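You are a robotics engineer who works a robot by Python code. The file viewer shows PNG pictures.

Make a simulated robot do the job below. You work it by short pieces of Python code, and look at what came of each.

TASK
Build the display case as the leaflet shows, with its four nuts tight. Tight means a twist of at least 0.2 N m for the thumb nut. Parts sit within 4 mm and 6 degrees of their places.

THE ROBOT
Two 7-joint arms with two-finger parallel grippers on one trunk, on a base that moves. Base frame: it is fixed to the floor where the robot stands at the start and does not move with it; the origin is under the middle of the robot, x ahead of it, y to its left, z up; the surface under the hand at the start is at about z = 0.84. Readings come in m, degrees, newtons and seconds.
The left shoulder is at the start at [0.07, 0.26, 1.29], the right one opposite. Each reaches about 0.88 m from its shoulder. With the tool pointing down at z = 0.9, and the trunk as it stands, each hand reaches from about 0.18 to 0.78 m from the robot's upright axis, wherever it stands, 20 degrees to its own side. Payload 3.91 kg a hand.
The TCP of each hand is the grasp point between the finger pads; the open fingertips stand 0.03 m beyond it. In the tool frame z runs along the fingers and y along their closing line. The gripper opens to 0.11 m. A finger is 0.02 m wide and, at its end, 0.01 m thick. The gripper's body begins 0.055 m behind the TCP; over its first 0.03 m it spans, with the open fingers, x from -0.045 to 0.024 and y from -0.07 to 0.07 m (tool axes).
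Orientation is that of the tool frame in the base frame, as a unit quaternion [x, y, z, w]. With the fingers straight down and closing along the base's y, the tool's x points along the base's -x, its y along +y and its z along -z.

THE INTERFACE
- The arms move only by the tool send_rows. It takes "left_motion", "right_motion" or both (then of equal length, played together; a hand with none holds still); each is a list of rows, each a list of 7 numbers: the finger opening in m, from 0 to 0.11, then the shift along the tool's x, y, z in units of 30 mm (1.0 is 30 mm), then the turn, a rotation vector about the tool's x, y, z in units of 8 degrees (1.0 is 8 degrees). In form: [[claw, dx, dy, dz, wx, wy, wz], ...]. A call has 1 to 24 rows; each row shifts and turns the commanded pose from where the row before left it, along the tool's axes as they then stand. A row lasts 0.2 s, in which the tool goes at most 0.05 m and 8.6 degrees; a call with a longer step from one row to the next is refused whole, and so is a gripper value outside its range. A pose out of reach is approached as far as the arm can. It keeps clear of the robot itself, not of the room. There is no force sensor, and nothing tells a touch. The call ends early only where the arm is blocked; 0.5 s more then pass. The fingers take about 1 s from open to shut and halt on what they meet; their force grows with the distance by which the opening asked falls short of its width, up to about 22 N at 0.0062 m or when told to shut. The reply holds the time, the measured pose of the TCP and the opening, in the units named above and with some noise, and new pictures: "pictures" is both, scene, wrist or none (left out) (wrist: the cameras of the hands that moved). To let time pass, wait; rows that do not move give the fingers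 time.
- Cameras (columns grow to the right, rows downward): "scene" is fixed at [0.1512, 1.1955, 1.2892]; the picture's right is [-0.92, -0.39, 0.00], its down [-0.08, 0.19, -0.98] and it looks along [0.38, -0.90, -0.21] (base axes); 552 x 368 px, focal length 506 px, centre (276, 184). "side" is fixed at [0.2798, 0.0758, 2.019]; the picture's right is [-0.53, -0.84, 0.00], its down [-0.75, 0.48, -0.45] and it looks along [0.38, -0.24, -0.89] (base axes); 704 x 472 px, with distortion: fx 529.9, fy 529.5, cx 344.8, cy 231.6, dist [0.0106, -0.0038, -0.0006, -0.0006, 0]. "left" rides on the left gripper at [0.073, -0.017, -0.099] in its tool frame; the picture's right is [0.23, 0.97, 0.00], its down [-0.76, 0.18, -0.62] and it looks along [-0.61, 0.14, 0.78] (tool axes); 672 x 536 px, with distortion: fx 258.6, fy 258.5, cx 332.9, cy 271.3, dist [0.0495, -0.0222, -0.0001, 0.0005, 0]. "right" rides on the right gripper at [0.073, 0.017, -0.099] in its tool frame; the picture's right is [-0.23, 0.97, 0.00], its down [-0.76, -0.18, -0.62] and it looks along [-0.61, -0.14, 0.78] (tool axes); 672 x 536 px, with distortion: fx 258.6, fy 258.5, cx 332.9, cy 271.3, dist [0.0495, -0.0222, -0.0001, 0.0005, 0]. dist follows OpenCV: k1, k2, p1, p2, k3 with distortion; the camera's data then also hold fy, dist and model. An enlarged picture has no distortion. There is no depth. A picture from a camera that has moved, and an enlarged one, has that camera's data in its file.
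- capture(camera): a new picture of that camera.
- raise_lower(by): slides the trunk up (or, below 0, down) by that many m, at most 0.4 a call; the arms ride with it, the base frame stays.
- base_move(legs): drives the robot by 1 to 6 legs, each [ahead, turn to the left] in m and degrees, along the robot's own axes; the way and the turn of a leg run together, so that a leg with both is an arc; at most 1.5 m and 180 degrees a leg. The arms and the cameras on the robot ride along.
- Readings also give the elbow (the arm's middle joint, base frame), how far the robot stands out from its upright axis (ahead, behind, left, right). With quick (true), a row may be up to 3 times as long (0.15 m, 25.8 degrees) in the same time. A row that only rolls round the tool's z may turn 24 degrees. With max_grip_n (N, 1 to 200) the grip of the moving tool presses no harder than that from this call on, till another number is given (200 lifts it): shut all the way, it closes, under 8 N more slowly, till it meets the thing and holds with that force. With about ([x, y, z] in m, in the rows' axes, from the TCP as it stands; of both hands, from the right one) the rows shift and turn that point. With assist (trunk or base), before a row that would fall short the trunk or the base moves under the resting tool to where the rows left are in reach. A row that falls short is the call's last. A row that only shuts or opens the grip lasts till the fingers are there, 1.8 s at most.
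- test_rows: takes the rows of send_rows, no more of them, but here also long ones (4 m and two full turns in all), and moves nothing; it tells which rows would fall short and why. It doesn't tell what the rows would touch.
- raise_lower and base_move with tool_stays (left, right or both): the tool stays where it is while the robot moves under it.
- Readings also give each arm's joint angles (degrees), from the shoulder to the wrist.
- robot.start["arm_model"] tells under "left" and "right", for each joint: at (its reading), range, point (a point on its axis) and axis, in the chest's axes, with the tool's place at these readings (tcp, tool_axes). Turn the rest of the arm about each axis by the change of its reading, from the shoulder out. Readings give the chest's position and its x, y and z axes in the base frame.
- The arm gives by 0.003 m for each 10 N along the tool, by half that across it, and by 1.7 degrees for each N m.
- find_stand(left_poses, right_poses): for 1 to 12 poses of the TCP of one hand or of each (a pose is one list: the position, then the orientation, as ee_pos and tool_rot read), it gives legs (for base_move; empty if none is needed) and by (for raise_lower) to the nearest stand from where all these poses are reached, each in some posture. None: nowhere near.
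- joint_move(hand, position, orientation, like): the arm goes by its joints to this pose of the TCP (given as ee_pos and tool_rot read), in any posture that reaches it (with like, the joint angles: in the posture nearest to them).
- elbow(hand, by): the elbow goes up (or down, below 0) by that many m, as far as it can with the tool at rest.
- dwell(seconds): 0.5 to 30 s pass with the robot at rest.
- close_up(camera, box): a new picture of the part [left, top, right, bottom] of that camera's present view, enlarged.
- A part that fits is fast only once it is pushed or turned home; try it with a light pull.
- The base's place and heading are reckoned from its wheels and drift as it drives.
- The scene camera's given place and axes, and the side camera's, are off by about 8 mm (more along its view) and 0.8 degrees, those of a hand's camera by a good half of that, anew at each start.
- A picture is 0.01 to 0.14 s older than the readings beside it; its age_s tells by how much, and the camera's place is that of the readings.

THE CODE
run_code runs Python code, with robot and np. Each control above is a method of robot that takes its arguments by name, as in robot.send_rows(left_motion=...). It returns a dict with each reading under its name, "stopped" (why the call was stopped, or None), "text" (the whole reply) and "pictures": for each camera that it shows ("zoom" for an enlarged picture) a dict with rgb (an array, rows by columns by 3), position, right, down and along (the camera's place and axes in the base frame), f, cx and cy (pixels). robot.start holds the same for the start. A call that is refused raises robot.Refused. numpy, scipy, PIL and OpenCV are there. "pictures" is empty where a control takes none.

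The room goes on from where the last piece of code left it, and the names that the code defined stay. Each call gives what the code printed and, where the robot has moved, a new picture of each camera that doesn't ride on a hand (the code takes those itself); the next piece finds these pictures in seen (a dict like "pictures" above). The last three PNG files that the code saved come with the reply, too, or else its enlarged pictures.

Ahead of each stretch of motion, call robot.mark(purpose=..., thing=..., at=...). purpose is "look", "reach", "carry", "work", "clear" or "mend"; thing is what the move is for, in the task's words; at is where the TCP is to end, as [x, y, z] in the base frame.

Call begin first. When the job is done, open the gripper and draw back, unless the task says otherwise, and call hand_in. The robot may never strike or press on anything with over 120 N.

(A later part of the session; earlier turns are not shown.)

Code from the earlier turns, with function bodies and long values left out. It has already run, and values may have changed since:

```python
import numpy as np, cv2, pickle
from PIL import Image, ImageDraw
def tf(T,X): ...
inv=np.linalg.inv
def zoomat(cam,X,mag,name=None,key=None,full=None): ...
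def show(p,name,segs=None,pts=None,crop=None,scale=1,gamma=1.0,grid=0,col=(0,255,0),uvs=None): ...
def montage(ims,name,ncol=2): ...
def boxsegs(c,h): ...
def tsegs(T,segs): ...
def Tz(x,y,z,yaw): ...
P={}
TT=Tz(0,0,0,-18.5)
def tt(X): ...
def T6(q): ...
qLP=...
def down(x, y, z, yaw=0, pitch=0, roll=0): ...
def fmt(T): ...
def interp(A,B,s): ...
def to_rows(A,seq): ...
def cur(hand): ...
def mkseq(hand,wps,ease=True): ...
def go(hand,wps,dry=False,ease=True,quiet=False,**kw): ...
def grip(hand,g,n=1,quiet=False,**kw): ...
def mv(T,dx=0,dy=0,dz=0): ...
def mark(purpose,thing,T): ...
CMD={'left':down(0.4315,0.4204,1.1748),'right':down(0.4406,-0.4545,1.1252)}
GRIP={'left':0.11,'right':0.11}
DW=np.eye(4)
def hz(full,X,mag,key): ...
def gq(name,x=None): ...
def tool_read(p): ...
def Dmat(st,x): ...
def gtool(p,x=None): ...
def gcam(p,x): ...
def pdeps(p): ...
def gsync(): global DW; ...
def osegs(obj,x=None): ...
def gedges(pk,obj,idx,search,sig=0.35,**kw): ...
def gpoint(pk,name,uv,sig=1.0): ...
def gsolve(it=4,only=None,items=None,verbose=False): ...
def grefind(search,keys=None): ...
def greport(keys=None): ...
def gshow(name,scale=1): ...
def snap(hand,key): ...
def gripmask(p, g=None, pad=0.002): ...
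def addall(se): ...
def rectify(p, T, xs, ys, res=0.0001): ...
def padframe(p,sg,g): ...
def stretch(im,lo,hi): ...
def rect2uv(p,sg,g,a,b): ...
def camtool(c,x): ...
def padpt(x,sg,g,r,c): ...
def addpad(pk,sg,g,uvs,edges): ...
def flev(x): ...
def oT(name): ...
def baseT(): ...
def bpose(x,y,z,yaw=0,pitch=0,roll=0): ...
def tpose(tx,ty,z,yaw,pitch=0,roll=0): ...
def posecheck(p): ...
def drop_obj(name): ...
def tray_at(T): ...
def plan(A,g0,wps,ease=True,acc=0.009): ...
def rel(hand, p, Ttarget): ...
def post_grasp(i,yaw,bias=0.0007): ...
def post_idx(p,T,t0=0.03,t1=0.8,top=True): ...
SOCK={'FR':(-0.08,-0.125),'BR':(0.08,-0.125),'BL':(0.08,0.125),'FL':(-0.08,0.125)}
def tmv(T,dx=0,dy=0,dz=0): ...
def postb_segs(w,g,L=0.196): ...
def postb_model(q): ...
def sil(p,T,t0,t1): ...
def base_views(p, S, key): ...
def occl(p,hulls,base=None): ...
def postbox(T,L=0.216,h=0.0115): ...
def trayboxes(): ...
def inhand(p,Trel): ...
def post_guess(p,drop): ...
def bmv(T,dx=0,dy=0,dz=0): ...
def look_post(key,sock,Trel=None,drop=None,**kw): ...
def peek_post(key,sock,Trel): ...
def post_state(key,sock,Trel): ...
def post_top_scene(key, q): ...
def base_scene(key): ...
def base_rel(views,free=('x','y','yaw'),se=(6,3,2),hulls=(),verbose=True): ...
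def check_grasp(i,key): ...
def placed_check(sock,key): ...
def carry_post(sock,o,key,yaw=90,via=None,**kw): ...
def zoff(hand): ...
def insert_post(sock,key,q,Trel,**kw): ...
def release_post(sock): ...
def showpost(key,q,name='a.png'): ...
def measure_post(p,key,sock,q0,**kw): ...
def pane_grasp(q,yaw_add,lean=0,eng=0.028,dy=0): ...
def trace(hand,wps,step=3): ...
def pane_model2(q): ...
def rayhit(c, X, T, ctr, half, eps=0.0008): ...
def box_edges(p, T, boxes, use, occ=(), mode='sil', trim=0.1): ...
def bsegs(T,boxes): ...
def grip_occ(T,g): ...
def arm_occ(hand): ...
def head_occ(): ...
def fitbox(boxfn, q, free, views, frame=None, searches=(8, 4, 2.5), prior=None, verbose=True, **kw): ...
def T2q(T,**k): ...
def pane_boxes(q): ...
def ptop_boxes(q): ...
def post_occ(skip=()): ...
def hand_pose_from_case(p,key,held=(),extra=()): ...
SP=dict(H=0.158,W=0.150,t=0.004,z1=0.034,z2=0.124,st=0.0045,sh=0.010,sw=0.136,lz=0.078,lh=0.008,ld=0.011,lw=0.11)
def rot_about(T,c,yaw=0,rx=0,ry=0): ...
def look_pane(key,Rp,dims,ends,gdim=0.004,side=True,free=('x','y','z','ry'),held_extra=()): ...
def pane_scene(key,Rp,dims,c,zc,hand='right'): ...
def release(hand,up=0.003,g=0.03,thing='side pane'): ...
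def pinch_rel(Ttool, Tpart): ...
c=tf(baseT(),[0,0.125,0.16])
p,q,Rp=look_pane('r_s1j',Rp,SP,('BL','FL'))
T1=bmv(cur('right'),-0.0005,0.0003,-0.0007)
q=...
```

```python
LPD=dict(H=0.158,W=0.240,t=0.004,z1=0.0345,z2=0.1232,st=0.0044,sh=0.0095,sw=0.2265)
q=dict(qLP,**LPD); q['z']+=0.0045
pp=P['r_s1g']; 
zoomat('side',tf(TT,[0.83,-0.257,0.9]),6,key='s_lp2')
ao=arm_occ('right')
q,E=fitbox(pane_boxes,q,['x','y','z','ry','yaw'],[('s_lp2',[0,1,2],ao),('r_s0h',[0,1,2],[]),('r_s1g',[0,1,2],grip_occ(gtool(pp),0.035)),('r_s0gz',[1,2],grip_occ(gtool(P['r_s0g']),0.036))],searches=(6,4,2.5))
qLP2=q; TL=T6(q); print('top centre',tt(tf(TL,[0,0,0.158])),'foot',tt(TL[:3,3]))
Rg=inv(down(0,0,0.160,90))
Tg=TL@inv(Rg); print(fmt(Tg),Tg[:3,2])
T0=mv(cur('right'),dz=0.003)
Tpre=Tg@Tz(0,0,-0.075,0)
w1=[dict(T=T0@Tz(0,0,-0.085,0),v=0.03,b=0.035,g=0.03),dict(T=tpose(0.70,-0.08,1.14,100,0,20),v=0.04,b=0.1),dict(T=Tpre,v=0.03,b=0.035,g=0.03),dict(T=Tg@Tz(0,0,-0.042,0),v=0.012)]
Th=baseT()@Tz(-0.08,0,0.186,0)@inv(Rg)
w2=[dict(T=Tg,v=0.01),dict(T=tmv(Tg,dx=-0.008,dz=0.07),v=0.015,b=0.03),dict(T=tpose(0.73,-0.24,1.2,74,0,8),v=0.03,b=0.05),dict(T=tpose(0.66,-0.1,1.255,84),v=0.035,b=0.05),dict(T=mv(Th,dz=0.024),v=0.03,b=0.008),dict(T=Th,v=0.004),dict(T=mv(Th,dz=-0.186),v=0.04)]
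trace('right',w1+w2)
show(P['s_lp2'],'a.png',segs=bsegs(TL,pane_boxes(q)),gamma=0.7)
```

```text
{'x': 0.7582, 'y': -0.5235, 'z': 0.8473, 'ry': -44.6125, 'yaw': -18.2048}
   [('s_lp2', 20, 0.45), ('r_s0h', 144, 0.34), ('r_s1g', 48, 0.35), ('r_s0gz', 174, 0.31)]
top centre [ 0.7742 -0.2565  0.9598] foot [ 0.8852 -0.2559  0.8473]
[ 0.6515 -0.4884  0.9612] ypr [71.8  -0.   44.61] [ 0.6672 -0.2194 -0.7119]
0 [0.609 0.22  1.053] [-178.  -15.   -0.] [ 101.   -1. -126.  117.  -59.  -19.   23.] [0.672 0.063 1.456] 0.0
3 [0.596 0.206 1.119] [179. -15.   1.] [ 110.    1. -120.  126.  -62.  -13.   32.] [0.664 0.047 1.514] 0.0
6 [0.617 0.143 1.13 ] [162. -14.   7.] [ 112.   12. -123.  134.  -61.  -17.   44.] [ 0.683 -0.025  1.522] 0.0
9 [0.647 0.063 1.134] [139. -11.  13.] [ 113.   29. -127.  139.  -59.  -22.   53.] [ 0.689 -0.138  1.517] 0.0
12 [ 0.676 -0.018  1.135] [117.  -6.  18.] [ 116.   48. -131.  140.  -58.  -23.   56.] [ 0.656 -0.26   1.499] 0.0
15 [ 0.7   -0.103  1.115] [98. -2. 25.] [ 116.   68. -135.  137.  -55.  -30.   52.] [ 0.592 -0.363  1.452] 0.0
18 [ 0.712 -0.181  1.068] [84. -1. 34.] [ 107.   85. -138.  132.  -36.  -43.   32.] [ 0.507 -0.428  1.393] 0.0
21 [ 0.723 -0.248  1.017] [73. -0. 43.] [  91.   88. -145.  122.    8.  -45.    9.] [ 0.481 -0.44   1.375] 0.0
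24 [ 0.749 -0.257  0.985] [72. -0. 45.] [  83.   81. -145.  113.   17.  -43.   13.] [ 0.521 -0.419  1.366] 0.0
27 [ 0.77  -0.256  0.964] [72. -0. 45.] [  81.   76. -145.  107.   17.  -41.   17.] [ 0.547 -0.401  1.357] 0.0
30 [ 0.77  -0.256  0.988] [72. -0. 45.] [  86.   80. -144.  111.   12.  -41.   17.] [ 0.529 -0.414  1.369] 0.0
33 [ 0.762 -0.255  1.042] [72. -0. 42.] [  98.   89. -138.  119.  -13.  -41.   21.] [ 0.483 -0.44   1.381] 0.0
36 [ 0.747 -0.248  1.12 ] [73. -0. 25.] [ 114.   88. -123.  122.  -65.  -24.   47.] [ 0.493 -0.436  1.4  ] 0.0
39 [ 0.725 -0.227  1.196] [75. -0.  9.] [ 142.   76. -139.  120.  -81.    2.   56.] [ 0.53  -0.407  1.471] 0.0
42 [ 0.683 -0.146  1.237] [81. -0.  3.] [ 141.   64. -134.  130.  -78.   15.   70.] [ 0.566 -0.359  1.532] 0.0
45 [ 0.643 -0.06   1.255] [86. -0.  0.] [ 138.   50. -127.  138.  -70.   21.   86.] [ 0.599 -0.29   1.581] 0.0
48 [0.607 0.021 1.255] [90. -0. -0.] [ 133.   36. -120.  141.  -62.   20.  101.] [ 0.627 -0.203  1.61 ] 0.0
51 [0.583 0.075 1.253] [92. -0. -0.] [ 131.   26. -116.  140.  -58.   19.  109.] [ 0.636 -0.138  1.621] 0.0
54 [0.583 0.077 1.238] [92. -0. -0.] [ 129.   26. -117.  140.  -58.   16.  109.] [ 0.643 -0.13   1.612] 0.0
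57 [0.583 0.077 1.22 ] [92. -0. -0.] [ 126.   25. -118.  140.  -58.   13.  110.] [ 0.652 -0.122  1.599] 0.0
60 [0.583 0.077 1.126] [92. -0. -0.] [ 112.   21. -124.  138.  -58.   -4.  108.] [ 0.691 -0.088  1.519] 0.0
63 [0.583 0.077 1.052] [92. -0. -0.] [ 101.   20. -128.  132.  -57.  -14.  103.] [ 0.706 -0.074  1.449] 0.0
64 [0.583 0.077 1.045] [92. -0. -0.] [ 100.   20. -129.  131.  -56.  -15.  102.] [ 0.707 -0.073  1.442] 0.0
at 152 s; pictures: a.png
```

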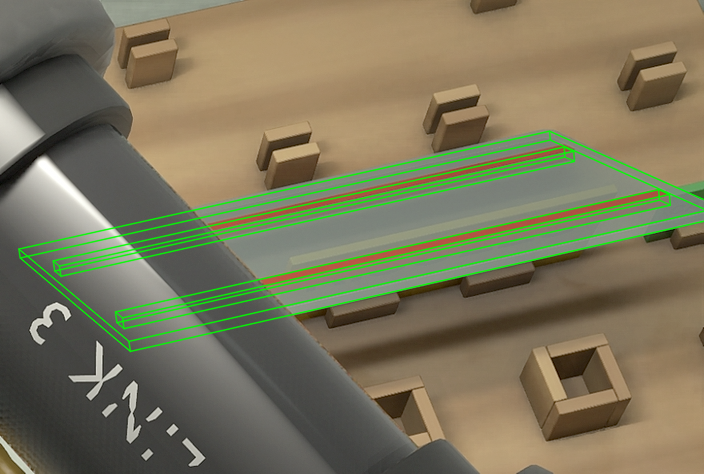

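```python
Rg=inv(down(0,0.0055,0.161,90,-20))
Tg=TL@inv(Rg); print(fmt(Tg),Tg[:3,2])
def lp(tx,ty,z,tilt,yaw=-18.2):
    # hand pose for the pane with its top edge's middle at this place
    c=tf(TT,[tx,ty,z]); T=T6(dict(x=c[0],y=c[1],z=z,ry=-tilt,yaw=yaw))@Tz(0,0,-0.158,0); return T@inv(Rg)
Tpre=Tg@Tz(0,0,-0.065,0); Tstop=Tg@Tz(0,0,-0.040,0)
w1=[dict(T=T0@Tz(0,0,-0.085,0),v=0.03,b=0.035,g=0.03),dict(T=lp(0.75,-0.10,1.14,15,10),v=0.04,b=0.09),dict(T=Tpre,v=0.03,b=0.025,g=0.03),dict(T=Tstop,v=0.01)]
Th=baseT()@Tz(-0.08,0,0.186,0)@inv(Rg)
w2=[dict(T=Tg,v=0.01),dict(T=tmv(Tg,dx=-0.004,dz=0.05),v=0.012,b=0.02),dict(T=lp(0.81,-0.24,1.14,8),v=0.025,b=0.06),dict(T=lp(0.72,-0.16,1.255,0,-8),v=0.035,b=0.06),dict(T=mv(Th,dz=0.024),v=0.035,b=0.008),dict(T=Th,v=0.004),dict(T=mv(Th,dz=-0.186),v=0.04)]
trace('right',w1+w2)
seq=mkseq('right',w1+w2)
print([tt(tf(DW@N@Rg,[0,0,0])).round(3).tolist() for N,g in seq[30:50:2]])
sub=[seq[i] for i in np.linspace(0,len(seq)-1,24).round().astype(int)]
print(robot.test_rows(right_motion=to_rows(CMD['right'],sub))['text'])
```

```text
[ 0.6525 -0.483   0.9619] ypr [ 57.46 -14.09  46.39] [ 0.5201 -0.5311 -0.6689]
0 [0.609 0.22  1.054] [-178.  -15.   -0.] [ 101.   -1. -125.  117.  -59.  -19.   23.] [0.672 0.063 1.456] 0.0
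3 [0.597 0.206 1.119] [180. -15.   0.] [ 110.    0. -120.  126.  -62.  -13.   32.] [0.663 0.05  1.515] 0.0
6 [0.627 0.142 1.131] [162. -18.   3.] [ 112.    8. -124.  133.  -64.  -17.   47.] [ 0.676 -0.001  1.529] 0.0
9 [0.67  0.058 1.135] [138. -20.   7.] [ 114.   19. -130.  136.  -66.  -21.   61.] [ 0.686 -0.078  1.533] 0.0
12 [ 0.712 -0.026  1.139] [114. -21.  12.] [ 117.   32. -136.  134.  -67.  -22.   69.] [ 0.679 -0.165  1.532] 0.0
15 [ 0.737 -0.104  1.12 ] [ 92. -20.  20.] [ 116.   42. -143.  132.  -68.  -31.   78.] [ 0.668 -0.23   1.507] 0.0
18 [ 0.737 -0.167  1.07 ] [ 74. -19.  33.] [ 106.   49. -145.  130.  -70.  -50.   92.] [ 0.664 -0.269  1.445] 0.0
21 [ 0.731 -0.22   1.014] [ 60. -15.  44.] [  92.   53. -145.  123.  -67.  -69.  102.] [ 0.654 -0.291  1.381] 0.0
24 [ 0.751 -0.24   0.983] [ 58. -14.  46.] [  88.   60. -145.  115.  -37.  -70.   72.] [ 0.626 -0.328  1.368] 0.0
27 [ 0.77  -0.25   0.964] [ 58. -14.  46.] [  85.   61. -145.  109.  -24.  -66.   60.] [ 0.621 -0.333  1.358] 0.0
30 [ 0.77  -0.251  0.988] [ 58. -14.  46.] [  88.   64. -143.  113.  -30.  -67.   61.] [ 0.611 -0.347  1.37 ] 0.0
33 [ 0.776 -0.248  1.035] [ 59. -16.  40.] [  95.   66. -134.  116.  -57.  -56.   73.] [ 0.605 -0.355  1.394] 0.0
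36 [ 0.792 -0.242  1.086] [ 64. -18.  25.] [ 106.   64. -130.  112.  -73.  -32.   71.] [ 0.614 -0.343  1.431] 0.0
39 [ 0.793 -0.223  1.154] [ 70. -20.   9.] [ 118.   57. -133.  106.  -82.   -8.   64.] [ 0.629 -0.311  1.486] 0.0
42 [ 0.742 -0.174  1.228] [ 79. -20.   2.] [ 134.   48. -141.  118.  -82.    8.   69.] [ 0.617 -0.277  1.568] 0.0
45 [ 0.684 -0.095  1.257] [ 85. -20.   0.] [ 136.   38. -134.  131.  -80.   18.   84.] [ 0.621 -0.219  1.609] 0.0
48 [ 0.631 -0.005  1.256] [ 88. -20.  -0.] [ 133.   24. -124.  137.  -73.   22.  102.] [ 0.631 -0.124  1.63 ] 0.0
51 [0.588 0.069 1.256] [ 92. -20.  -0.] [ 131.   11. -116.  136.  -69.   26.  113.] [ 0.621 -0.04   1.638] 0.0
54 [0.581 0.082 1.244] [ 92. -20.   0.] [ 129.    9. -116.  135.  -68.   25.  115.] [ 0.624 -0.021  1.63 ] 0.0
57 [0.581 0.082 1.232] [ 92. -20.   0.] [ 128.    8. -117.  135.  -68.   23.  116.] [ 0.629 -0.015  1.621] 0.0
60 [0.581 0.082 1.168] [ 92. -20.   0.] [ 118.    5. -122.  134.  -68.   12.  119.] [0.654 0.014 1.567] 0.0
63 [0.581 0.082 1.069] [ 92. -20.   0.] [ 104.    1. -130.  128.  -67.   -1.  118.] [0.677 0.045 1.473] 0.0
65 [0.581 0.082 1.046] [ 92. -20.   0.] [ 101.    1. -132.  125.  -67.   -4.  117.] [0.679 0.05  1.451] 0.0
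[[0.883, -0.256, 0.873], [0.879, -0.255, 0.899], [0.869, -0.251, 0.918], [0.857, -0.247, 0.939], [0.836, -0.238, 0.971], [0.795, -0.213, 1.02], [0.748, -0.179, 1.067], [0.704, -0.13, 1.095], [0.668, -0.07, 1.096], [0.633, -0.01, 1.095]]
every row is in reach
at 152 s; pictures: scene, side
```

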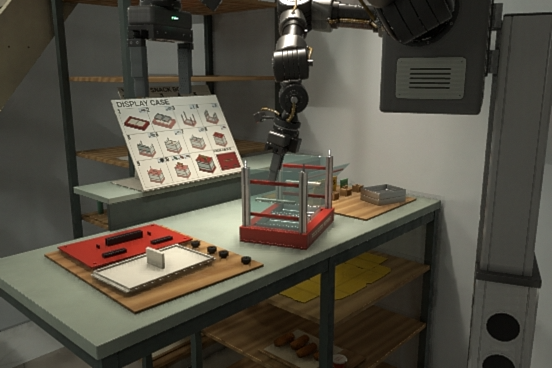

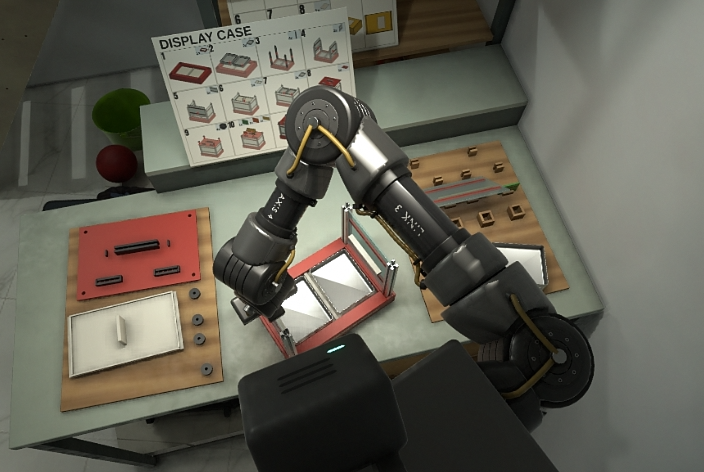

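```python
def boxpts(c,h,step=0.012):
    return np.concatenate([np.linspace(a,b,max(2,int(np.linalg.norm(b-a)/step)+2)) for a,b in boxsegs(c,h)])
def hand_boxes(hand,g):
    s=1 if hand=='right' else -1
    B={'tip%d'%k:((0,k*(g/2+0.0055),0.017),(0.01,0.0055,0.013)) for k in(1,-1)}
    B.update({'fin%d'%k:((0,k*(g/2+0.0095),-0.019),(0.011,0.0095,0.023)) for k in(1,-1)})
    B.update({'mnt%d'%k:((0,k*(g/2+0.01),-0.049),(0.013,0.011,0.007)) for k in(1,-1)})
    B.update(body=((-0.0105,0,-0.07),(0.0345,0.07,0.015)),up=((-0.012,0,-0.11),(0.04,0.066,0.025)),wrist=((0,0,-0.19),(0.055,0.055,0.06)),cam=((0.08,s*0.019,-0.108),(0.026,0.023,0.026)))
    return B
def sdf(X,T,c,h):
    q=np.abs(tf(inv(T),X)-c)-h; return np.linalg.norm(np.maximum(q,0),axis=1)+np.minimum(q.max(1),0)
OBST={}
def case_obst(front=False,lid=False):
    B=baseT(); O={'base':(B,(0,0,-0.021),(0.095,0.14,0.021)),'table':(TT,(0.8,0.14,0.82),(0.31,0.67,0.0205)),'wall':(TT,(0.6,-0.626,1.2),(1,0.1,1)),'riser':(TT,(1.25,0.1,0.9),(0.16,0.6,0.06))}
    for k,(x,y) in SOCK.items(): O['post'+k]=(B,(x,y,0.08),(0.009,0.009,0.08)); O['stud'+k]=(B,(x,y,0.17),(0.0025,0.0025,0.01))
    for s in(1,-1): O['pane%d'%s]=(B,(0,s*0.125,0.079),(0.075,0.002,0.079))
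    if front: O['paneF']=(B,(-0.08,0,0.079),(0.002,0.12,0.079))
    if lid: O['lid']=(B,(0,0,0.162),(0.095,0.14,0.002)); O['rail']=(B,(0.009,0,0.174),(0.008,0.05,0.01))
    return O
def clearance(hand,seq,O,held=None,skip=(),n=6):
    res={}; prev=CMD[hand]; pg=GRIP[hand]
    for k,(N,g) in enumerate(seq):
        for s in(0.5,1):
            T=DW@interp(prev,N,s); gg=max(g,held[2] if held else 0)
            parts={nm:(T,c,h) for nm,(c,h) in hand_boxes(hand,gg).items()}
            if held:
                for j,(c,h,_) in enumerate(held[1]): parts['held%d'%j]=(T@held[0],c,h)
            for nm,(Tp,c,h) in parts.items():
                X=tf(Tp,boxpts(c,h))
                for on,(To,oc,oh) in O.items():
                    if (nm,on) in skip: continue
                    d=sdf(X,To,oc,oh).min()
                    if d<0.06 and on not in('table','wall'): d=min(d,sdf(tf(To,boxpts(oc,oh,0.006)),Tp,c,h).min())
                    if d<res.get((nm,on),(9,))[0]: res[(nm,on)]=(d,k)
        prev=N
    print('closest:',[(a,b,round(d*1e3),k) for (a,b),(d,k) in sorted(res.items(),key=lambda x:x[1][0])[:n]])
O=case_obst(); O['stackB']=(oT('trayB'),(0,0,-0.022),(0.0625,0.05,0.022)); O['ysign']=(TT,(0.824,-0.297,0.877),(0.004,0.07,0.031))
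O2=dict(O,LP=(TL,(0,0,0.079),(0.002,0.12,0.079)))
seq=mkseq('right',w1); clearance('right',seq[2:],O2)
T0=release('right')
mark('reach','long pane',Tg); go('right',w1)
p=snap('right','r_l0'); posecheck(p)
hz(p,tf(TL,[0,-0.04,0.11]),2,'r_l0z'); zoomat('scene',tf(TL,[0,0,0.14]),6,key='c_l0')
sg=bsegs(TL,pane_boxes(qLP2))
montage([show(p,None,gamma=0.7,crop=(0,0,672,400)),show(P['r_l0z'],None,segs=sg,gamma=0.7)],'a.png')
```

```text
closest: [('tip-1', 'pane1', 8, 0), ('tip1', 'pane1', 8, 0), ('tip-1', 'LP', 16, 22), ('tip1', 'LP', 16, 22), ('fin-1', 'pane1', 24, 0), ('fin1', 'pane1', 24, 0)]
t=158.4 right at [ 0.6314 -0.4614  0.9912] ypr [ 57.49 -14.28  46.61] | off cmd mm [-0.3  0.3  2.5] deg [-0.27 -0.07  0.09] grip 0.0296
   q [83.9, 64.3, -136.2, 117.3, -42.4, -71.8, 70.5] elbow(t) [ 0.609 -0.345  1.36 ] chest z 1.3994
vs cmd: read [-0.3  0.3  2.5] mm [-0.27 -0.07  0.09] deg | cam [-0.3 -0.9  2.1] mm [-0.43 -0.02  0.02] deg | fit [-0.3 -0.4  2.3] mm [-0.37 -0.04  0.05] deg
at 158 s; pictures: scene, side, a.png
```

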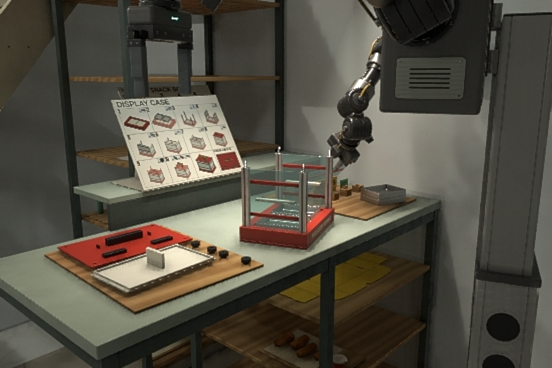

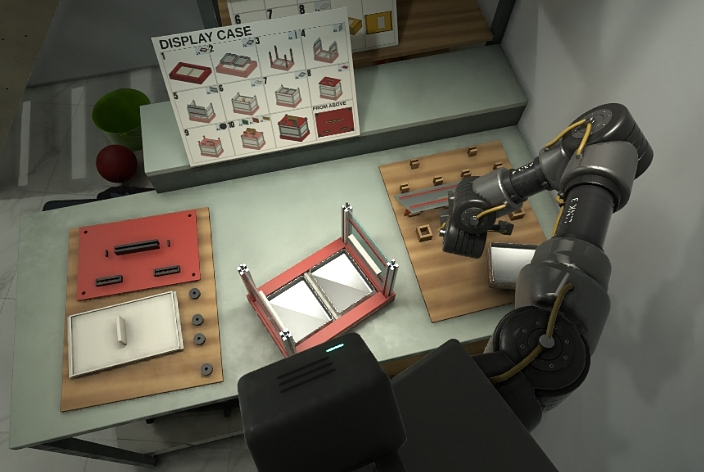

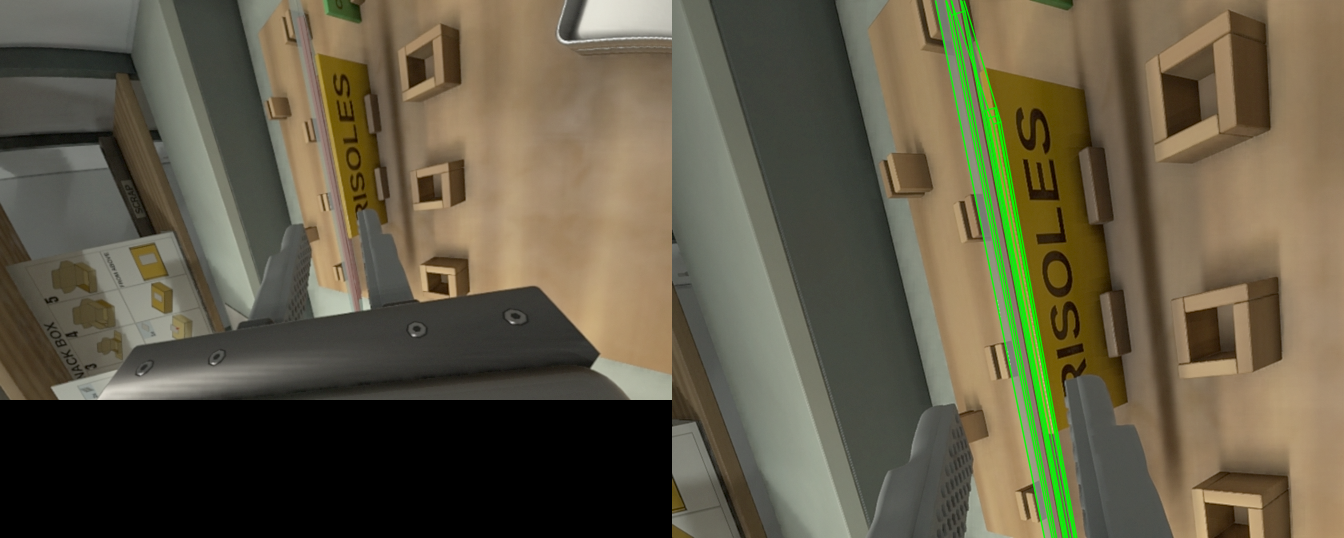

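```python
hz(p,tf(TL,[0,-0.03,0.158]),5,'r_l0t')
montage([show(P['r_l0t'],None,gamma=0.8,crop=(186,0,486,538),scale=1.3),show(P['r_l0t'],None,segs=bsegs(TL,pane_boxes(qLP2))[4:8]+bsegs(TL,pane_boxes(qLP2))[28:32],gamma=0.8,crop=(186,0,486,538),scale=1.3)],'a.png')
print(tf(inv(gtool(p)),tf(TL,[0,0,0.158])))
```

```text
[0.0029 0.0017 0.0461]
at 158 s; pictures: a.png
```

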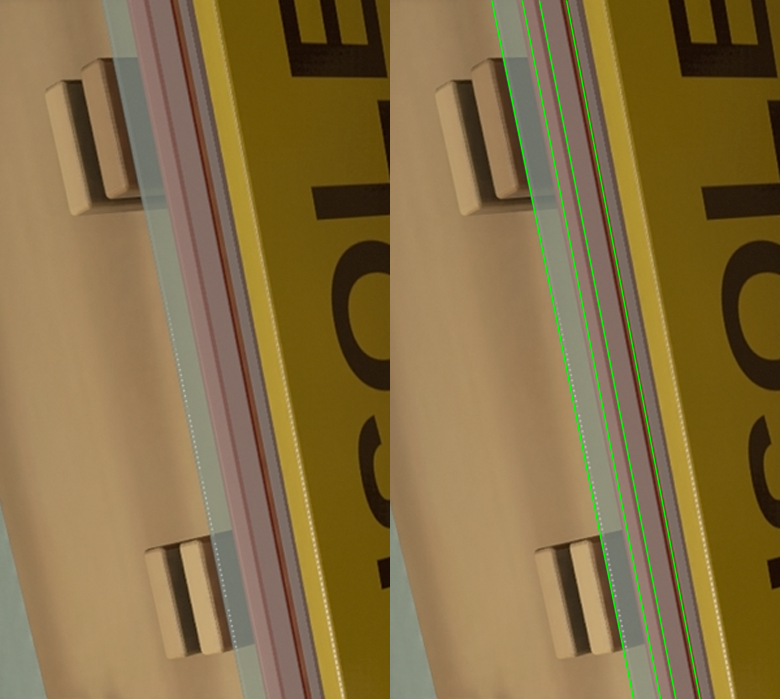

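```python
T1=cur('right')@Tz(0,0.0004,0.0415,0)
go('right',[dict(T=T1,v=0.008)])
p=snap('right','r_l1'); print(tf(inv(gtool(p)),tf(TL,[0,0,0.158])))
Rp=pinch_rel(gtool(p),TL)
grip('right',0.0)
Tg=cur('right')
Th=baseT()@Tz(-0.08,0,0.186,0)@inv(Rp)
w2=[dict(T=tmv(Tg,dx=-0.004,dz=0.05),v=0.012,b=0.02),dict(T=lp(0.81,-0.24,1.14,8),v=0.025,b=0.06),dict(T=lp(0.72,-0.16,1.255,0,-8),v=0.035,b=0.06),dict(T=mv(Th,dz=0.024),v=0.033,b=0.008),dict(T=Th,v=0.004)]
seq=mkseq('right',w2); clearance('right',seq[1:],O,held=(Rp,pane_boxes(LPD)[:1],0.004))
z=zoomat('scene',tf(TL,[0,0,0.1]),6,key='c_l1'); p=snap('right','r_l2'); hz(p,tf(TL,[0,-0.06,0.11]),3,'r_l2z')
montage([show(z,None,gamma=0.7),show(P['r_l2z'],None,gamma=0.7,crop=(100,0,572,400))],'a.png')
```

```text
t=160.0 right at [ 0.6522 -0.4855  0.961 ] ypr [ 57.51 -14.11  46.52] | off cmd mm [-0.8 -1.8  0.3] deg [-0.08 -0.1   0.09] grip 0.0296
   q [78.9, 65.9, -135.2, 109.0, -20.4, -66.9, 49.4] elbow(t) [ 0.601 -0.357  1.343] chest z 1.3969
[0.0022 0.0014 0.0037]
t=160.7 right at [ 0.6519 -0.4844  0.9629] ypr [ 57.43 -14.15  46.69] | off cmd mm [-1.1 -0.7  2.2] deg [-0.2  -0.21  0.05] grip 0.0037
   q [78.9, 65.8, -135.4, 109.1, -19.9, -67.2, 49.4] elbow(t) [ 0.601 -0.357  1.343] chest z 1.397
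closest: [('held0', 'ysign', 3, 0), ('held0', 'studFL', 7, 28), ('held0', 'studFR', 7, 28), ('held0', 'table', 15, 0), ('held0', 'postFR', 26, 28), ('held0', 'postFL', 26, 28)]
at 161 s; pictures: scene, side, a.png
```

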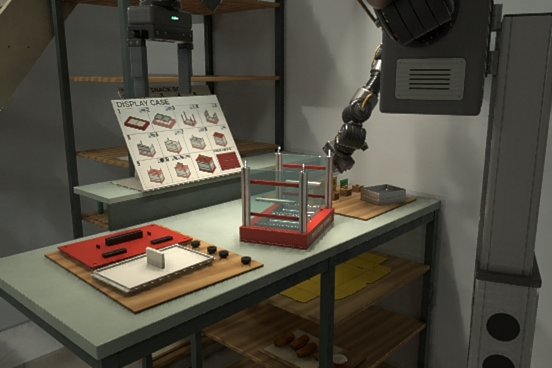

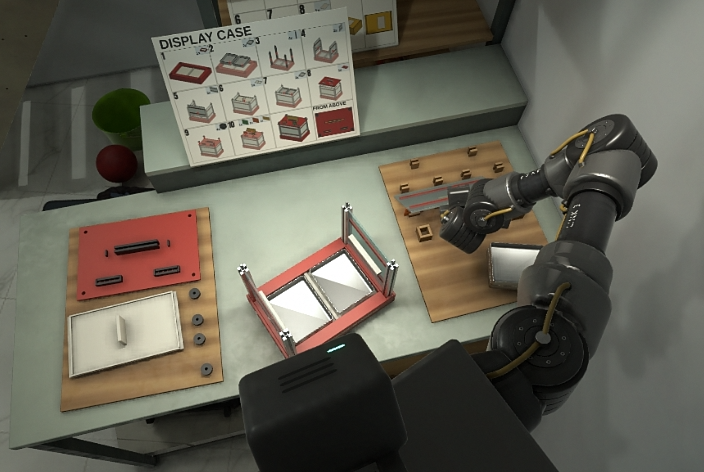

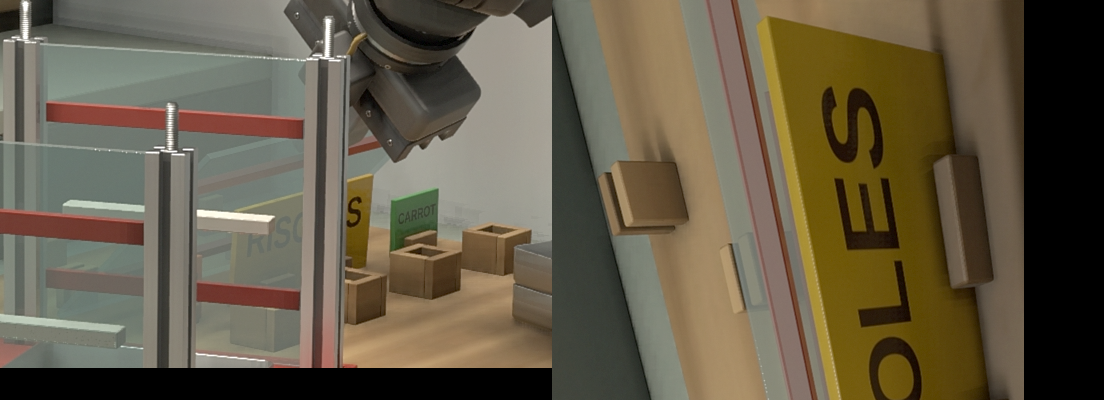

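```python
mark('carry','long pane',mv(Th,dz=-0.186)); go('right',w2)
sidepanes=[tsegs(baseT(),boxsegs((0,s*0.125,0.079),(0.075,0.003,0.079))) for s in(1,-1)]
p,q,Rp2=look_pane('r_l3',Rp,LPD,('FR','FL'),free=('x','y','z','ry','rx'))
montage([np.asarray(Image.open('a.png')),show(p,None,gamma=0.7,crop=(0,0,672,340)),],'a.png',1)
montage([show(P['s_l3'],None,segs=bsegs(baseT()@T6(q),pane_boxes(q)),gamma=0.7),show(P['c_l3'],None,segs=bsegs(baseT()@T6(q),pane_boxes(q)),gamma=0.7)],'b.png')
```

```text
t=169.3 right at [ 0.5748 -0.1104  1.2333] ypr [ 91.89 -20.04  -0.02] | off cmd mm [-1.9 -1.4  2. ] deg [ 0.    0.02 -0.06] grip 0.0036
   q [129.0, 8.0, -117.8, 136.1, -66.8, 22.9, 116.3] elbow(t) [ 0.624 -0.017  1.626] chest z 1.4
vs cmd: read [-2.  -1.4  2. ] mm [ 0.    0.02 -0.06] deg | cam [-1.5 -1.2  1.8] mm [-0.01 -0.11 -0.05] deg | fit [-1.8 -0.9  2.3] mm [ 0.12 -0.11 -0.05] deg
[('r_l3b0', 'base', 49, 0.04), ('r_l3b2', 'base', 78, 0.12), ('r_l3b3', 'base', 63, 0.31)]
by arm {'x': -0.0815, 'y': -0.0005, 'z': 0.1882, 'rx': 0.1122, 'ry': -0.1148, 'yaw': -0.0526}
{'x': -0.0815, 'y': -0.0008, 'z': 0.1895, 'ry': -0.0721, 'rx': -0.1225}
   [('r_l3z', 36, 1.3), ('r_l3u', 70, 0.3), ('c_l3', 160, 0.4), ('s_l3', 142, 0.39)]
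{'x': -0.0813, 'y': -0.0009, 'yaw': -0.0394}
   [('s_l3', 134, 0.19), ('c_l3', 161, 0.2)]
{'x': -0.0802, 'y': -0.1249}
   [('r_l3z', 55, 1.01)]
at 169 s; pictures: scene, side, a.png, b.png
```

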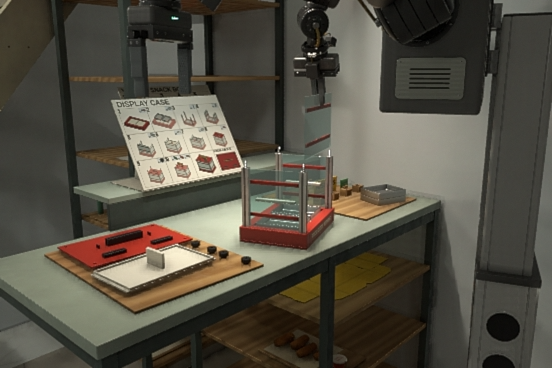

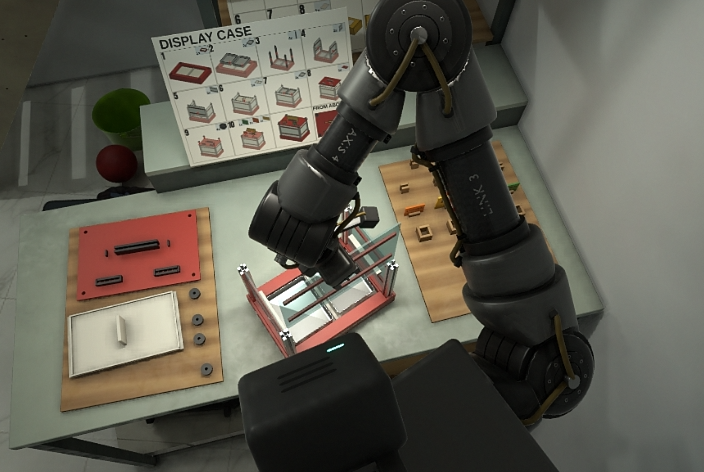

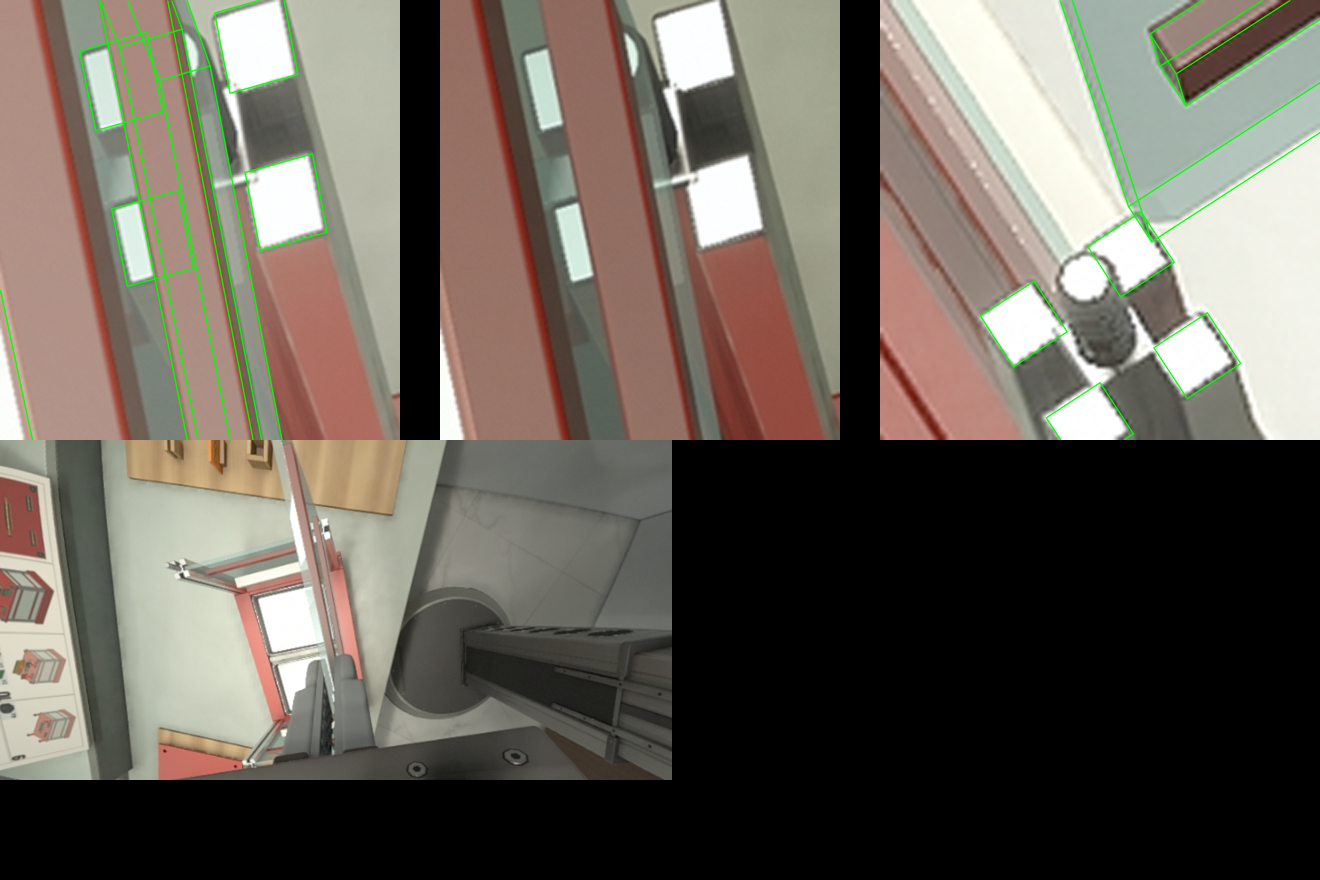

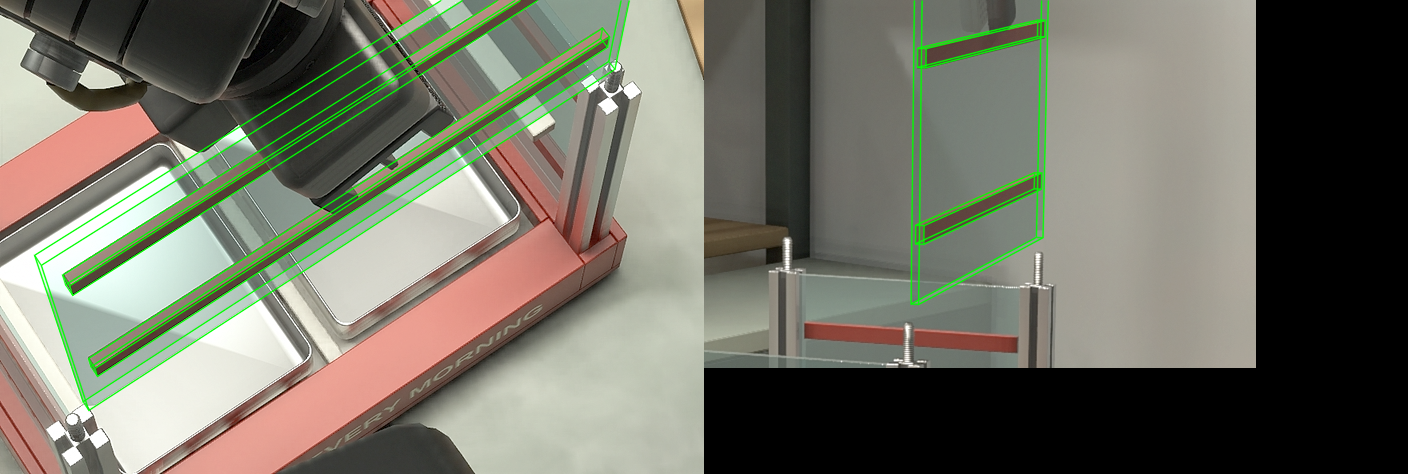

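```python
Rp=Rp2
T1=bmv(cur('right'),0.001,0.0007,-0.004)
go('right',[dict(T=T1,v=0.002),dict(T=mv(T1,dz=-0.021),v=0.004)])
p,q,Rp=look_pane('r_l4',Rp,LPD,('FR','FL'),free=('x','y','z','ry','rx'))
```

```text
t=171.3 right at [ 0.5756 -0.1108  1.2088] ypr [ 91.89 -20.04  -0.02] | off cmd mm [-2.1 -2.6  2.5] deg [ 0.    0.02 -0.06] grip 0.0036
   q [125.2, 6.9, -119.4, 136.1, -66.9, 18.7, 117.6] elbow(t) [ 0.638 -0.004  1.604] chest z 1.4
vs cmd: read [-2.1 -2.6  2.5] mm [ 0.    0.02 -0.06] deg | cam [-2.5 -1.1  1.7] mm [ 0.02  0.08 -0.1 ] deg | fit [-2.4 -1.2  2.5] mm [ 0.15 -0.01 -0.06] deg
[('r_l4b0', 'base', 34, 0.05), ('r_l4b2', 'base', 76, 0.13), ('r_l4b3', 'base', 57, 0.18)]
by arm {'x': -0.0814, 'y': -0.0004, 'z': 0.1647, 'rx': -0.0887, 'ry': 0.0305, 'yaw': -0.0558}
{'x': -0.0814, 'y': -0.0013, 'z': 0.1641, 'ry': -0.0548, 'rx': -0.0025}
   [('r_l4z', 26, 0.74), ('r_l4u', 75, 0.14), ('c_l4', 192, 0.29), ('s_l4', 133, 0.26)]
{'x': -0.0813, 'y': -0.0014, 'yaw': -0.0357}
   [('s_l4', 134, 0.17), ('c_l4', 176, 0.19)]
{'x': -0.0798, 'y': -0.124}
   [('r_l4z', 66, 0.83)]
at 171 s; pictures: scene, side, a.png
```

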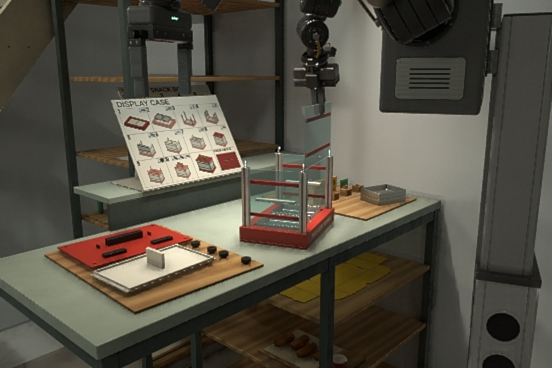

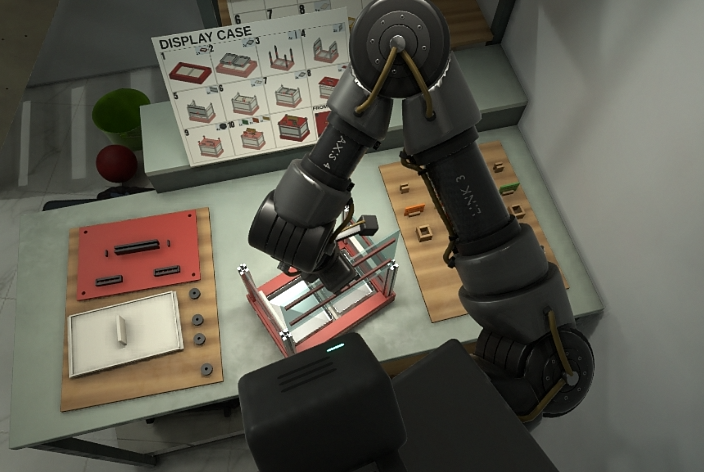

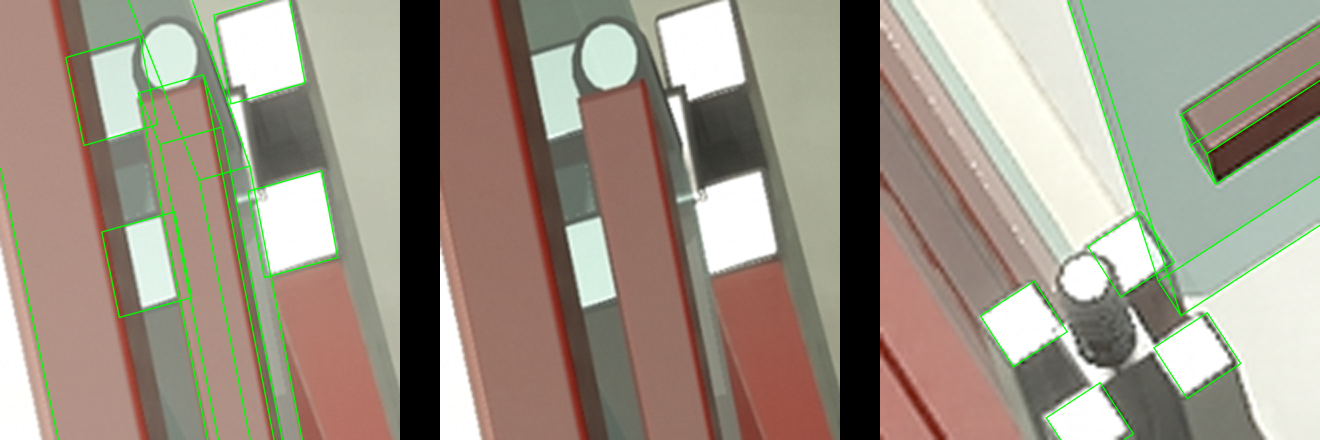

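```python
go('right',[dict(T=bmv(cur('right'),0.0012,0.0012,-0.0015),v=0.001)])
p,q,Rp=look_pane('r_l5',Rp,LPD,('FR','FL'),free=('x','y','z','ry','rx'))
```

```text
t=172.2 right at [ 0.5776 -0.1079  1.2061] ypr [ 91.89 -20.04  -0.02] | off cmd mm [-1.3 -0.9  1.3] deg [ 0.    0.02 -0.06] grip 0.0036
   q [124.8, 6.6, -119.5, 135.6, -67.0, 18.6, 117.4] elbow(t) [0.638 0.    1.603] chest z 1.4
vs cmd: read [-1.3 -0.9  1.3] mm [ 0.    0.02 -0.06] deg | cam [-1.6 -1.6  2. ] mm [-0.02 -0.03 -0.16] deg | fit [-1.8 -0.4  2.1] mm [ 0.26 -0.   -0.05] deg
[('r_l5b0', 'base', 35, 0.1), ('r_l5b2', 'base', 74, 0.16), ('r_l5b3', 'base', 56, 0.22)]
by arm {'x': -0.0795, 'y': 0.0009, 'z': 0.1622, 'rx': 0.1113, 'ry': -0.0521, 'yaw': -0.0461}
{'x': -0.0795, 'y': 0.0006, 'z': 0.1622, 'ry': -0.1822, 'rx': -0.0836}
   [('r_l5z', 18, 0.6), ('r_l5u', 76, 0.08), ('c_l5', 194, 0.31), ('s_l5', 138, 0.1)]
{'x': -0.0795, 'y': 0.0006, 'yaw': -0.0316}
   [('s_l5', 140, 0.13), ('c_l5', 177, 0.26)]
{'x': -0.08, 'y': -0.1256}
   [('r_l5z', 39, 0.88)]
at 172 s; pictures: scene, side, a.png
```

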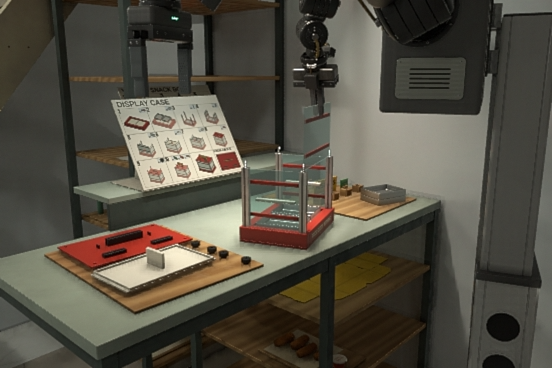

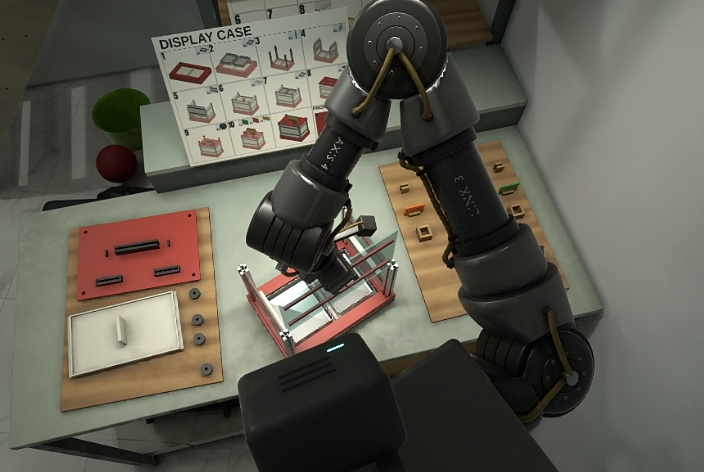

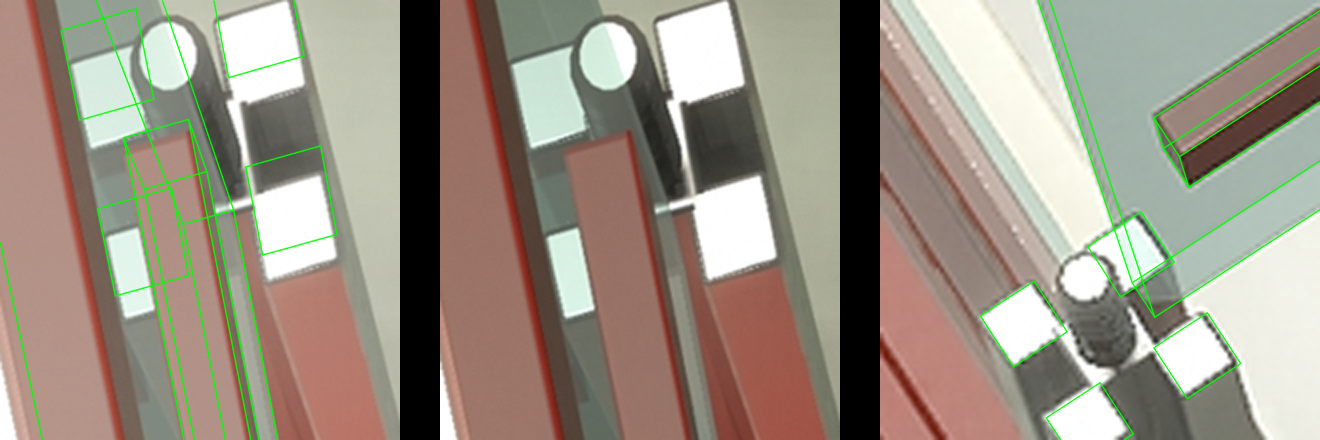

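```python
mark('work','long pane',mv(cur('right'),dz=-0.162))
T1=bmv(cur('right'),-0.0004,-0.0003,-0.0007)
go('right',[dict(T=T1,v=0.001),dict(T=mv(T1,dz=-0.010),v=0.002)])
q=pane_scene('c_l6',Rp,LPD,(-0.08,0),0.21)
if q['z']<0.1545 and abs(q['rx'])<0.6:
    T0=cur('right'); z=q['z']
    go('right',[dict(T=mv(T0,dz=-z+0.005),v=0.014),dict(T=mv(T0,dz=-z-0.002),v=0.003)])
    q=pane_scene('c_l7',Rp,LPD,(-0.08,0),0.09)
```

```text
t=173.7 right at [ 0.5778 -0.1083  1.1968] ypr [ 91.97 -20.03  -0.04] | off cmd mm [-0.7 -1.   2.7] deg [0.02 0.03 0.02] grip 0.0036
   q [123.9, 6.1, -120.7, 135.5, -66.3, 17.1, 117.6] elbow(t) [0.642 0.002 1.598] chest z 1.3993
by arm {'x': -0.079, 'y': -0.001, 'z': 0.1521, 'rx': -0.3257, 'ry': -0.1397, 'yaw': 0.0187}
{'z': 0.1522, 'rx': 0.0903}
   [('c_l6', 98, 0.68)]
t=176.7 right at [ 0.577  -0.1096  1.0452] ypr [ 91.68 -20.13   0.26] | off cmd mm [-1.5 -2.3  5.3] deg [-0.07 -0.25 -0.18] grip 0.0036
   q [101.2, 0.5, -132.3, 125.6, -66.6, -4.4, 117.4] elbow(t) [0.678 0.052 1.449] chest z 1.3994
by arm {'x': -0.079, 'y': -0.0025, 'z': 0.0006, 'rx': -0.4242, 'ry': -0.4198, 'yaw': -0.1767}
{'z': 0.0005, 'rx': -0.0477}
   [('c_l7', 65, 0.26)]
at 177 s; pictures: scene, side, a.png
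```

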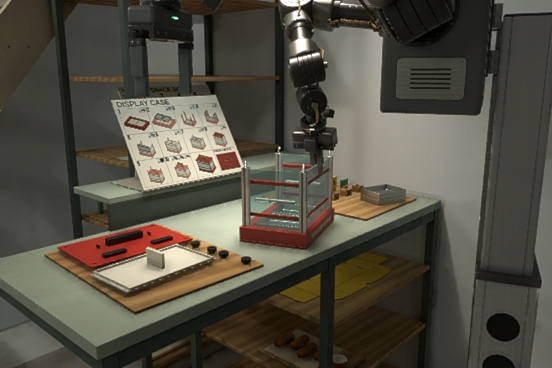

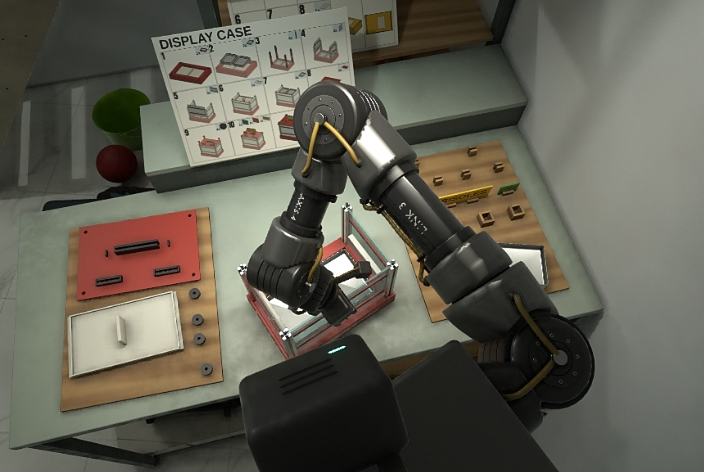

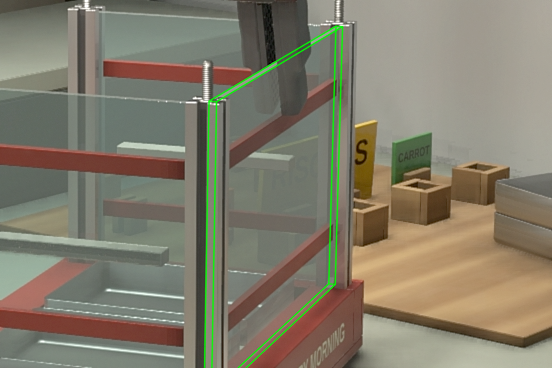

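```python
def tray_pinch(q,eng=0.014,lean=0):
    T=Tz(q['x'],q['y'],q['z'],q['yaw']); return T@down(0.0618,0,0.03-eng,90,lean)
qB=gq('trayB'); TgB=tray_pinch(qB); print(fmt(TgB))
T0=mv(cur('right'),dz=0.004)
w1=[dict(T=T0@Tz(0,0,-0.08,0),v=0.03,b=0.03,g=0.03),dict(T=tpose(0.66,-0.12,1.13,115,-8),v=0.035,b=0.08),dict(T=mv(TgB,dz=0.07),v=0.03,b=0.03,g=0.024),dict(T=mv(TgB,dz=0.035),v=0.012)]
w2=[dict(T=TgB,v=0.01)]
trace('right',w1+w2,2)
O=case_obst(front=True); O['stackB']=(oT('trayB'),(0,0,-0.022),(0.0625,0.05,0.022))
clearance('right',mkseq('right',w1)[2:],O)
```

```text
[ 0.5113 -0.4839  0.9078] ypr [143.68  -0.    -0.  ]
0 [0.581 0.085 1.051] [ 92. -20.  -0.] [ 102.   -0. -131.  125.  -67.   -3.  117.] [0.677 0.053 1.458] 0.0
2 [0.576 0.099 1.095] [ 92. -20.  -0.] [ 108.   -1. -127.  128.  -67.    4.  120.] [0.666 0.056 1.499] 0.0
4 [0.58  0.09  1.119] [ 94. -19.  -0.] [ 112.    2. -125.  131.  -67.    5.  118.] [0.667 0.036 1.522] 0.0
6 [0.599 0.038 1.122] [ 99. -16.  -1.] [ 113.   13. -129.  137.  -67.   -2.  107.] [ 0.683 -0.032  1.528] 0.0
8 [ 0.624 -0.025  1.125] [106. -13.  -1.] [ 115.   28. -133.  141.  -67.   -7.   89.] [ 0.686 -0.134  1.527] 0.0
10 [ 0.645 -0.088  1.124] [112. -10.  -0.] [ 118.   45. -137.  140.  -67.  -10.   64.] [ 0.66  -0.245  1.513] 0.0
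12 [ 0.654 -0.146  1.102] [120.  -7.  -0.] [ 119.   60. -141.  135.  -67.  -12.   39.] [ 0.618 -0.328  1.479] 0.0
14 [ 0.651 -0.193  1.067] [127.  -5.  -0.] [ 117.   70. -144.  130.  -64.  -15.   17.] [ 0.578 -0.377  1.443] 0.0
16 [ 0.646 -0.237  1.029] [134.  -3.  -0.] [ 114.   79. -145.  123.  -61.  -15.   -5.] [ 0.541 -0.408  1.414] 0.0
18 [ 0.64  -0.28   0.991] [141.  -1.  -0.] [ 108.   84. -145.  114.  -55.  -13.  -25.] [ 0.515 -0.424  1.394] 0.0
20 [ 0.638 -0.296  0.956] [144.  -0.  -0.] [ 100.   82. -145.  109.  -46.  -12.  -32.] [ 0.524 -0.419  1.387] 0.0
22 [ 0.638 -0.297  0.934] [144.  -0.  -0.] [  94.   79. -145.  106.  -40.  -12.  -32.] [ 0.539 -0.409  1.381] 0.0
24 [ 0.638 -0.297  0.915] [144.  -0.  -0.] [  89.   76. -145.  103.  -35.  -11.  -32.] [ 0.552 -0.4    1.373] 0.0
25 [ 0.638 -0.297  0.908] [144.  -0.  -0.] [  88.   75. -145.  103.  -33.  -11.  -31.] [ 0.556 -0.397  1.37 ] 0.0
closest: [('tip1', 'paneF', 6, 0), ('tip-1', 'paneF', 10, 0), ('fin1', 'paneF', 19, 0), ('fin-1', 'paneF', 21, 0), ('tip1', 'stackB', 21, 19), ('tip-1', 'stackB', 24, 19)]
at 177 s; pictures: none, as the robot has not moved
```

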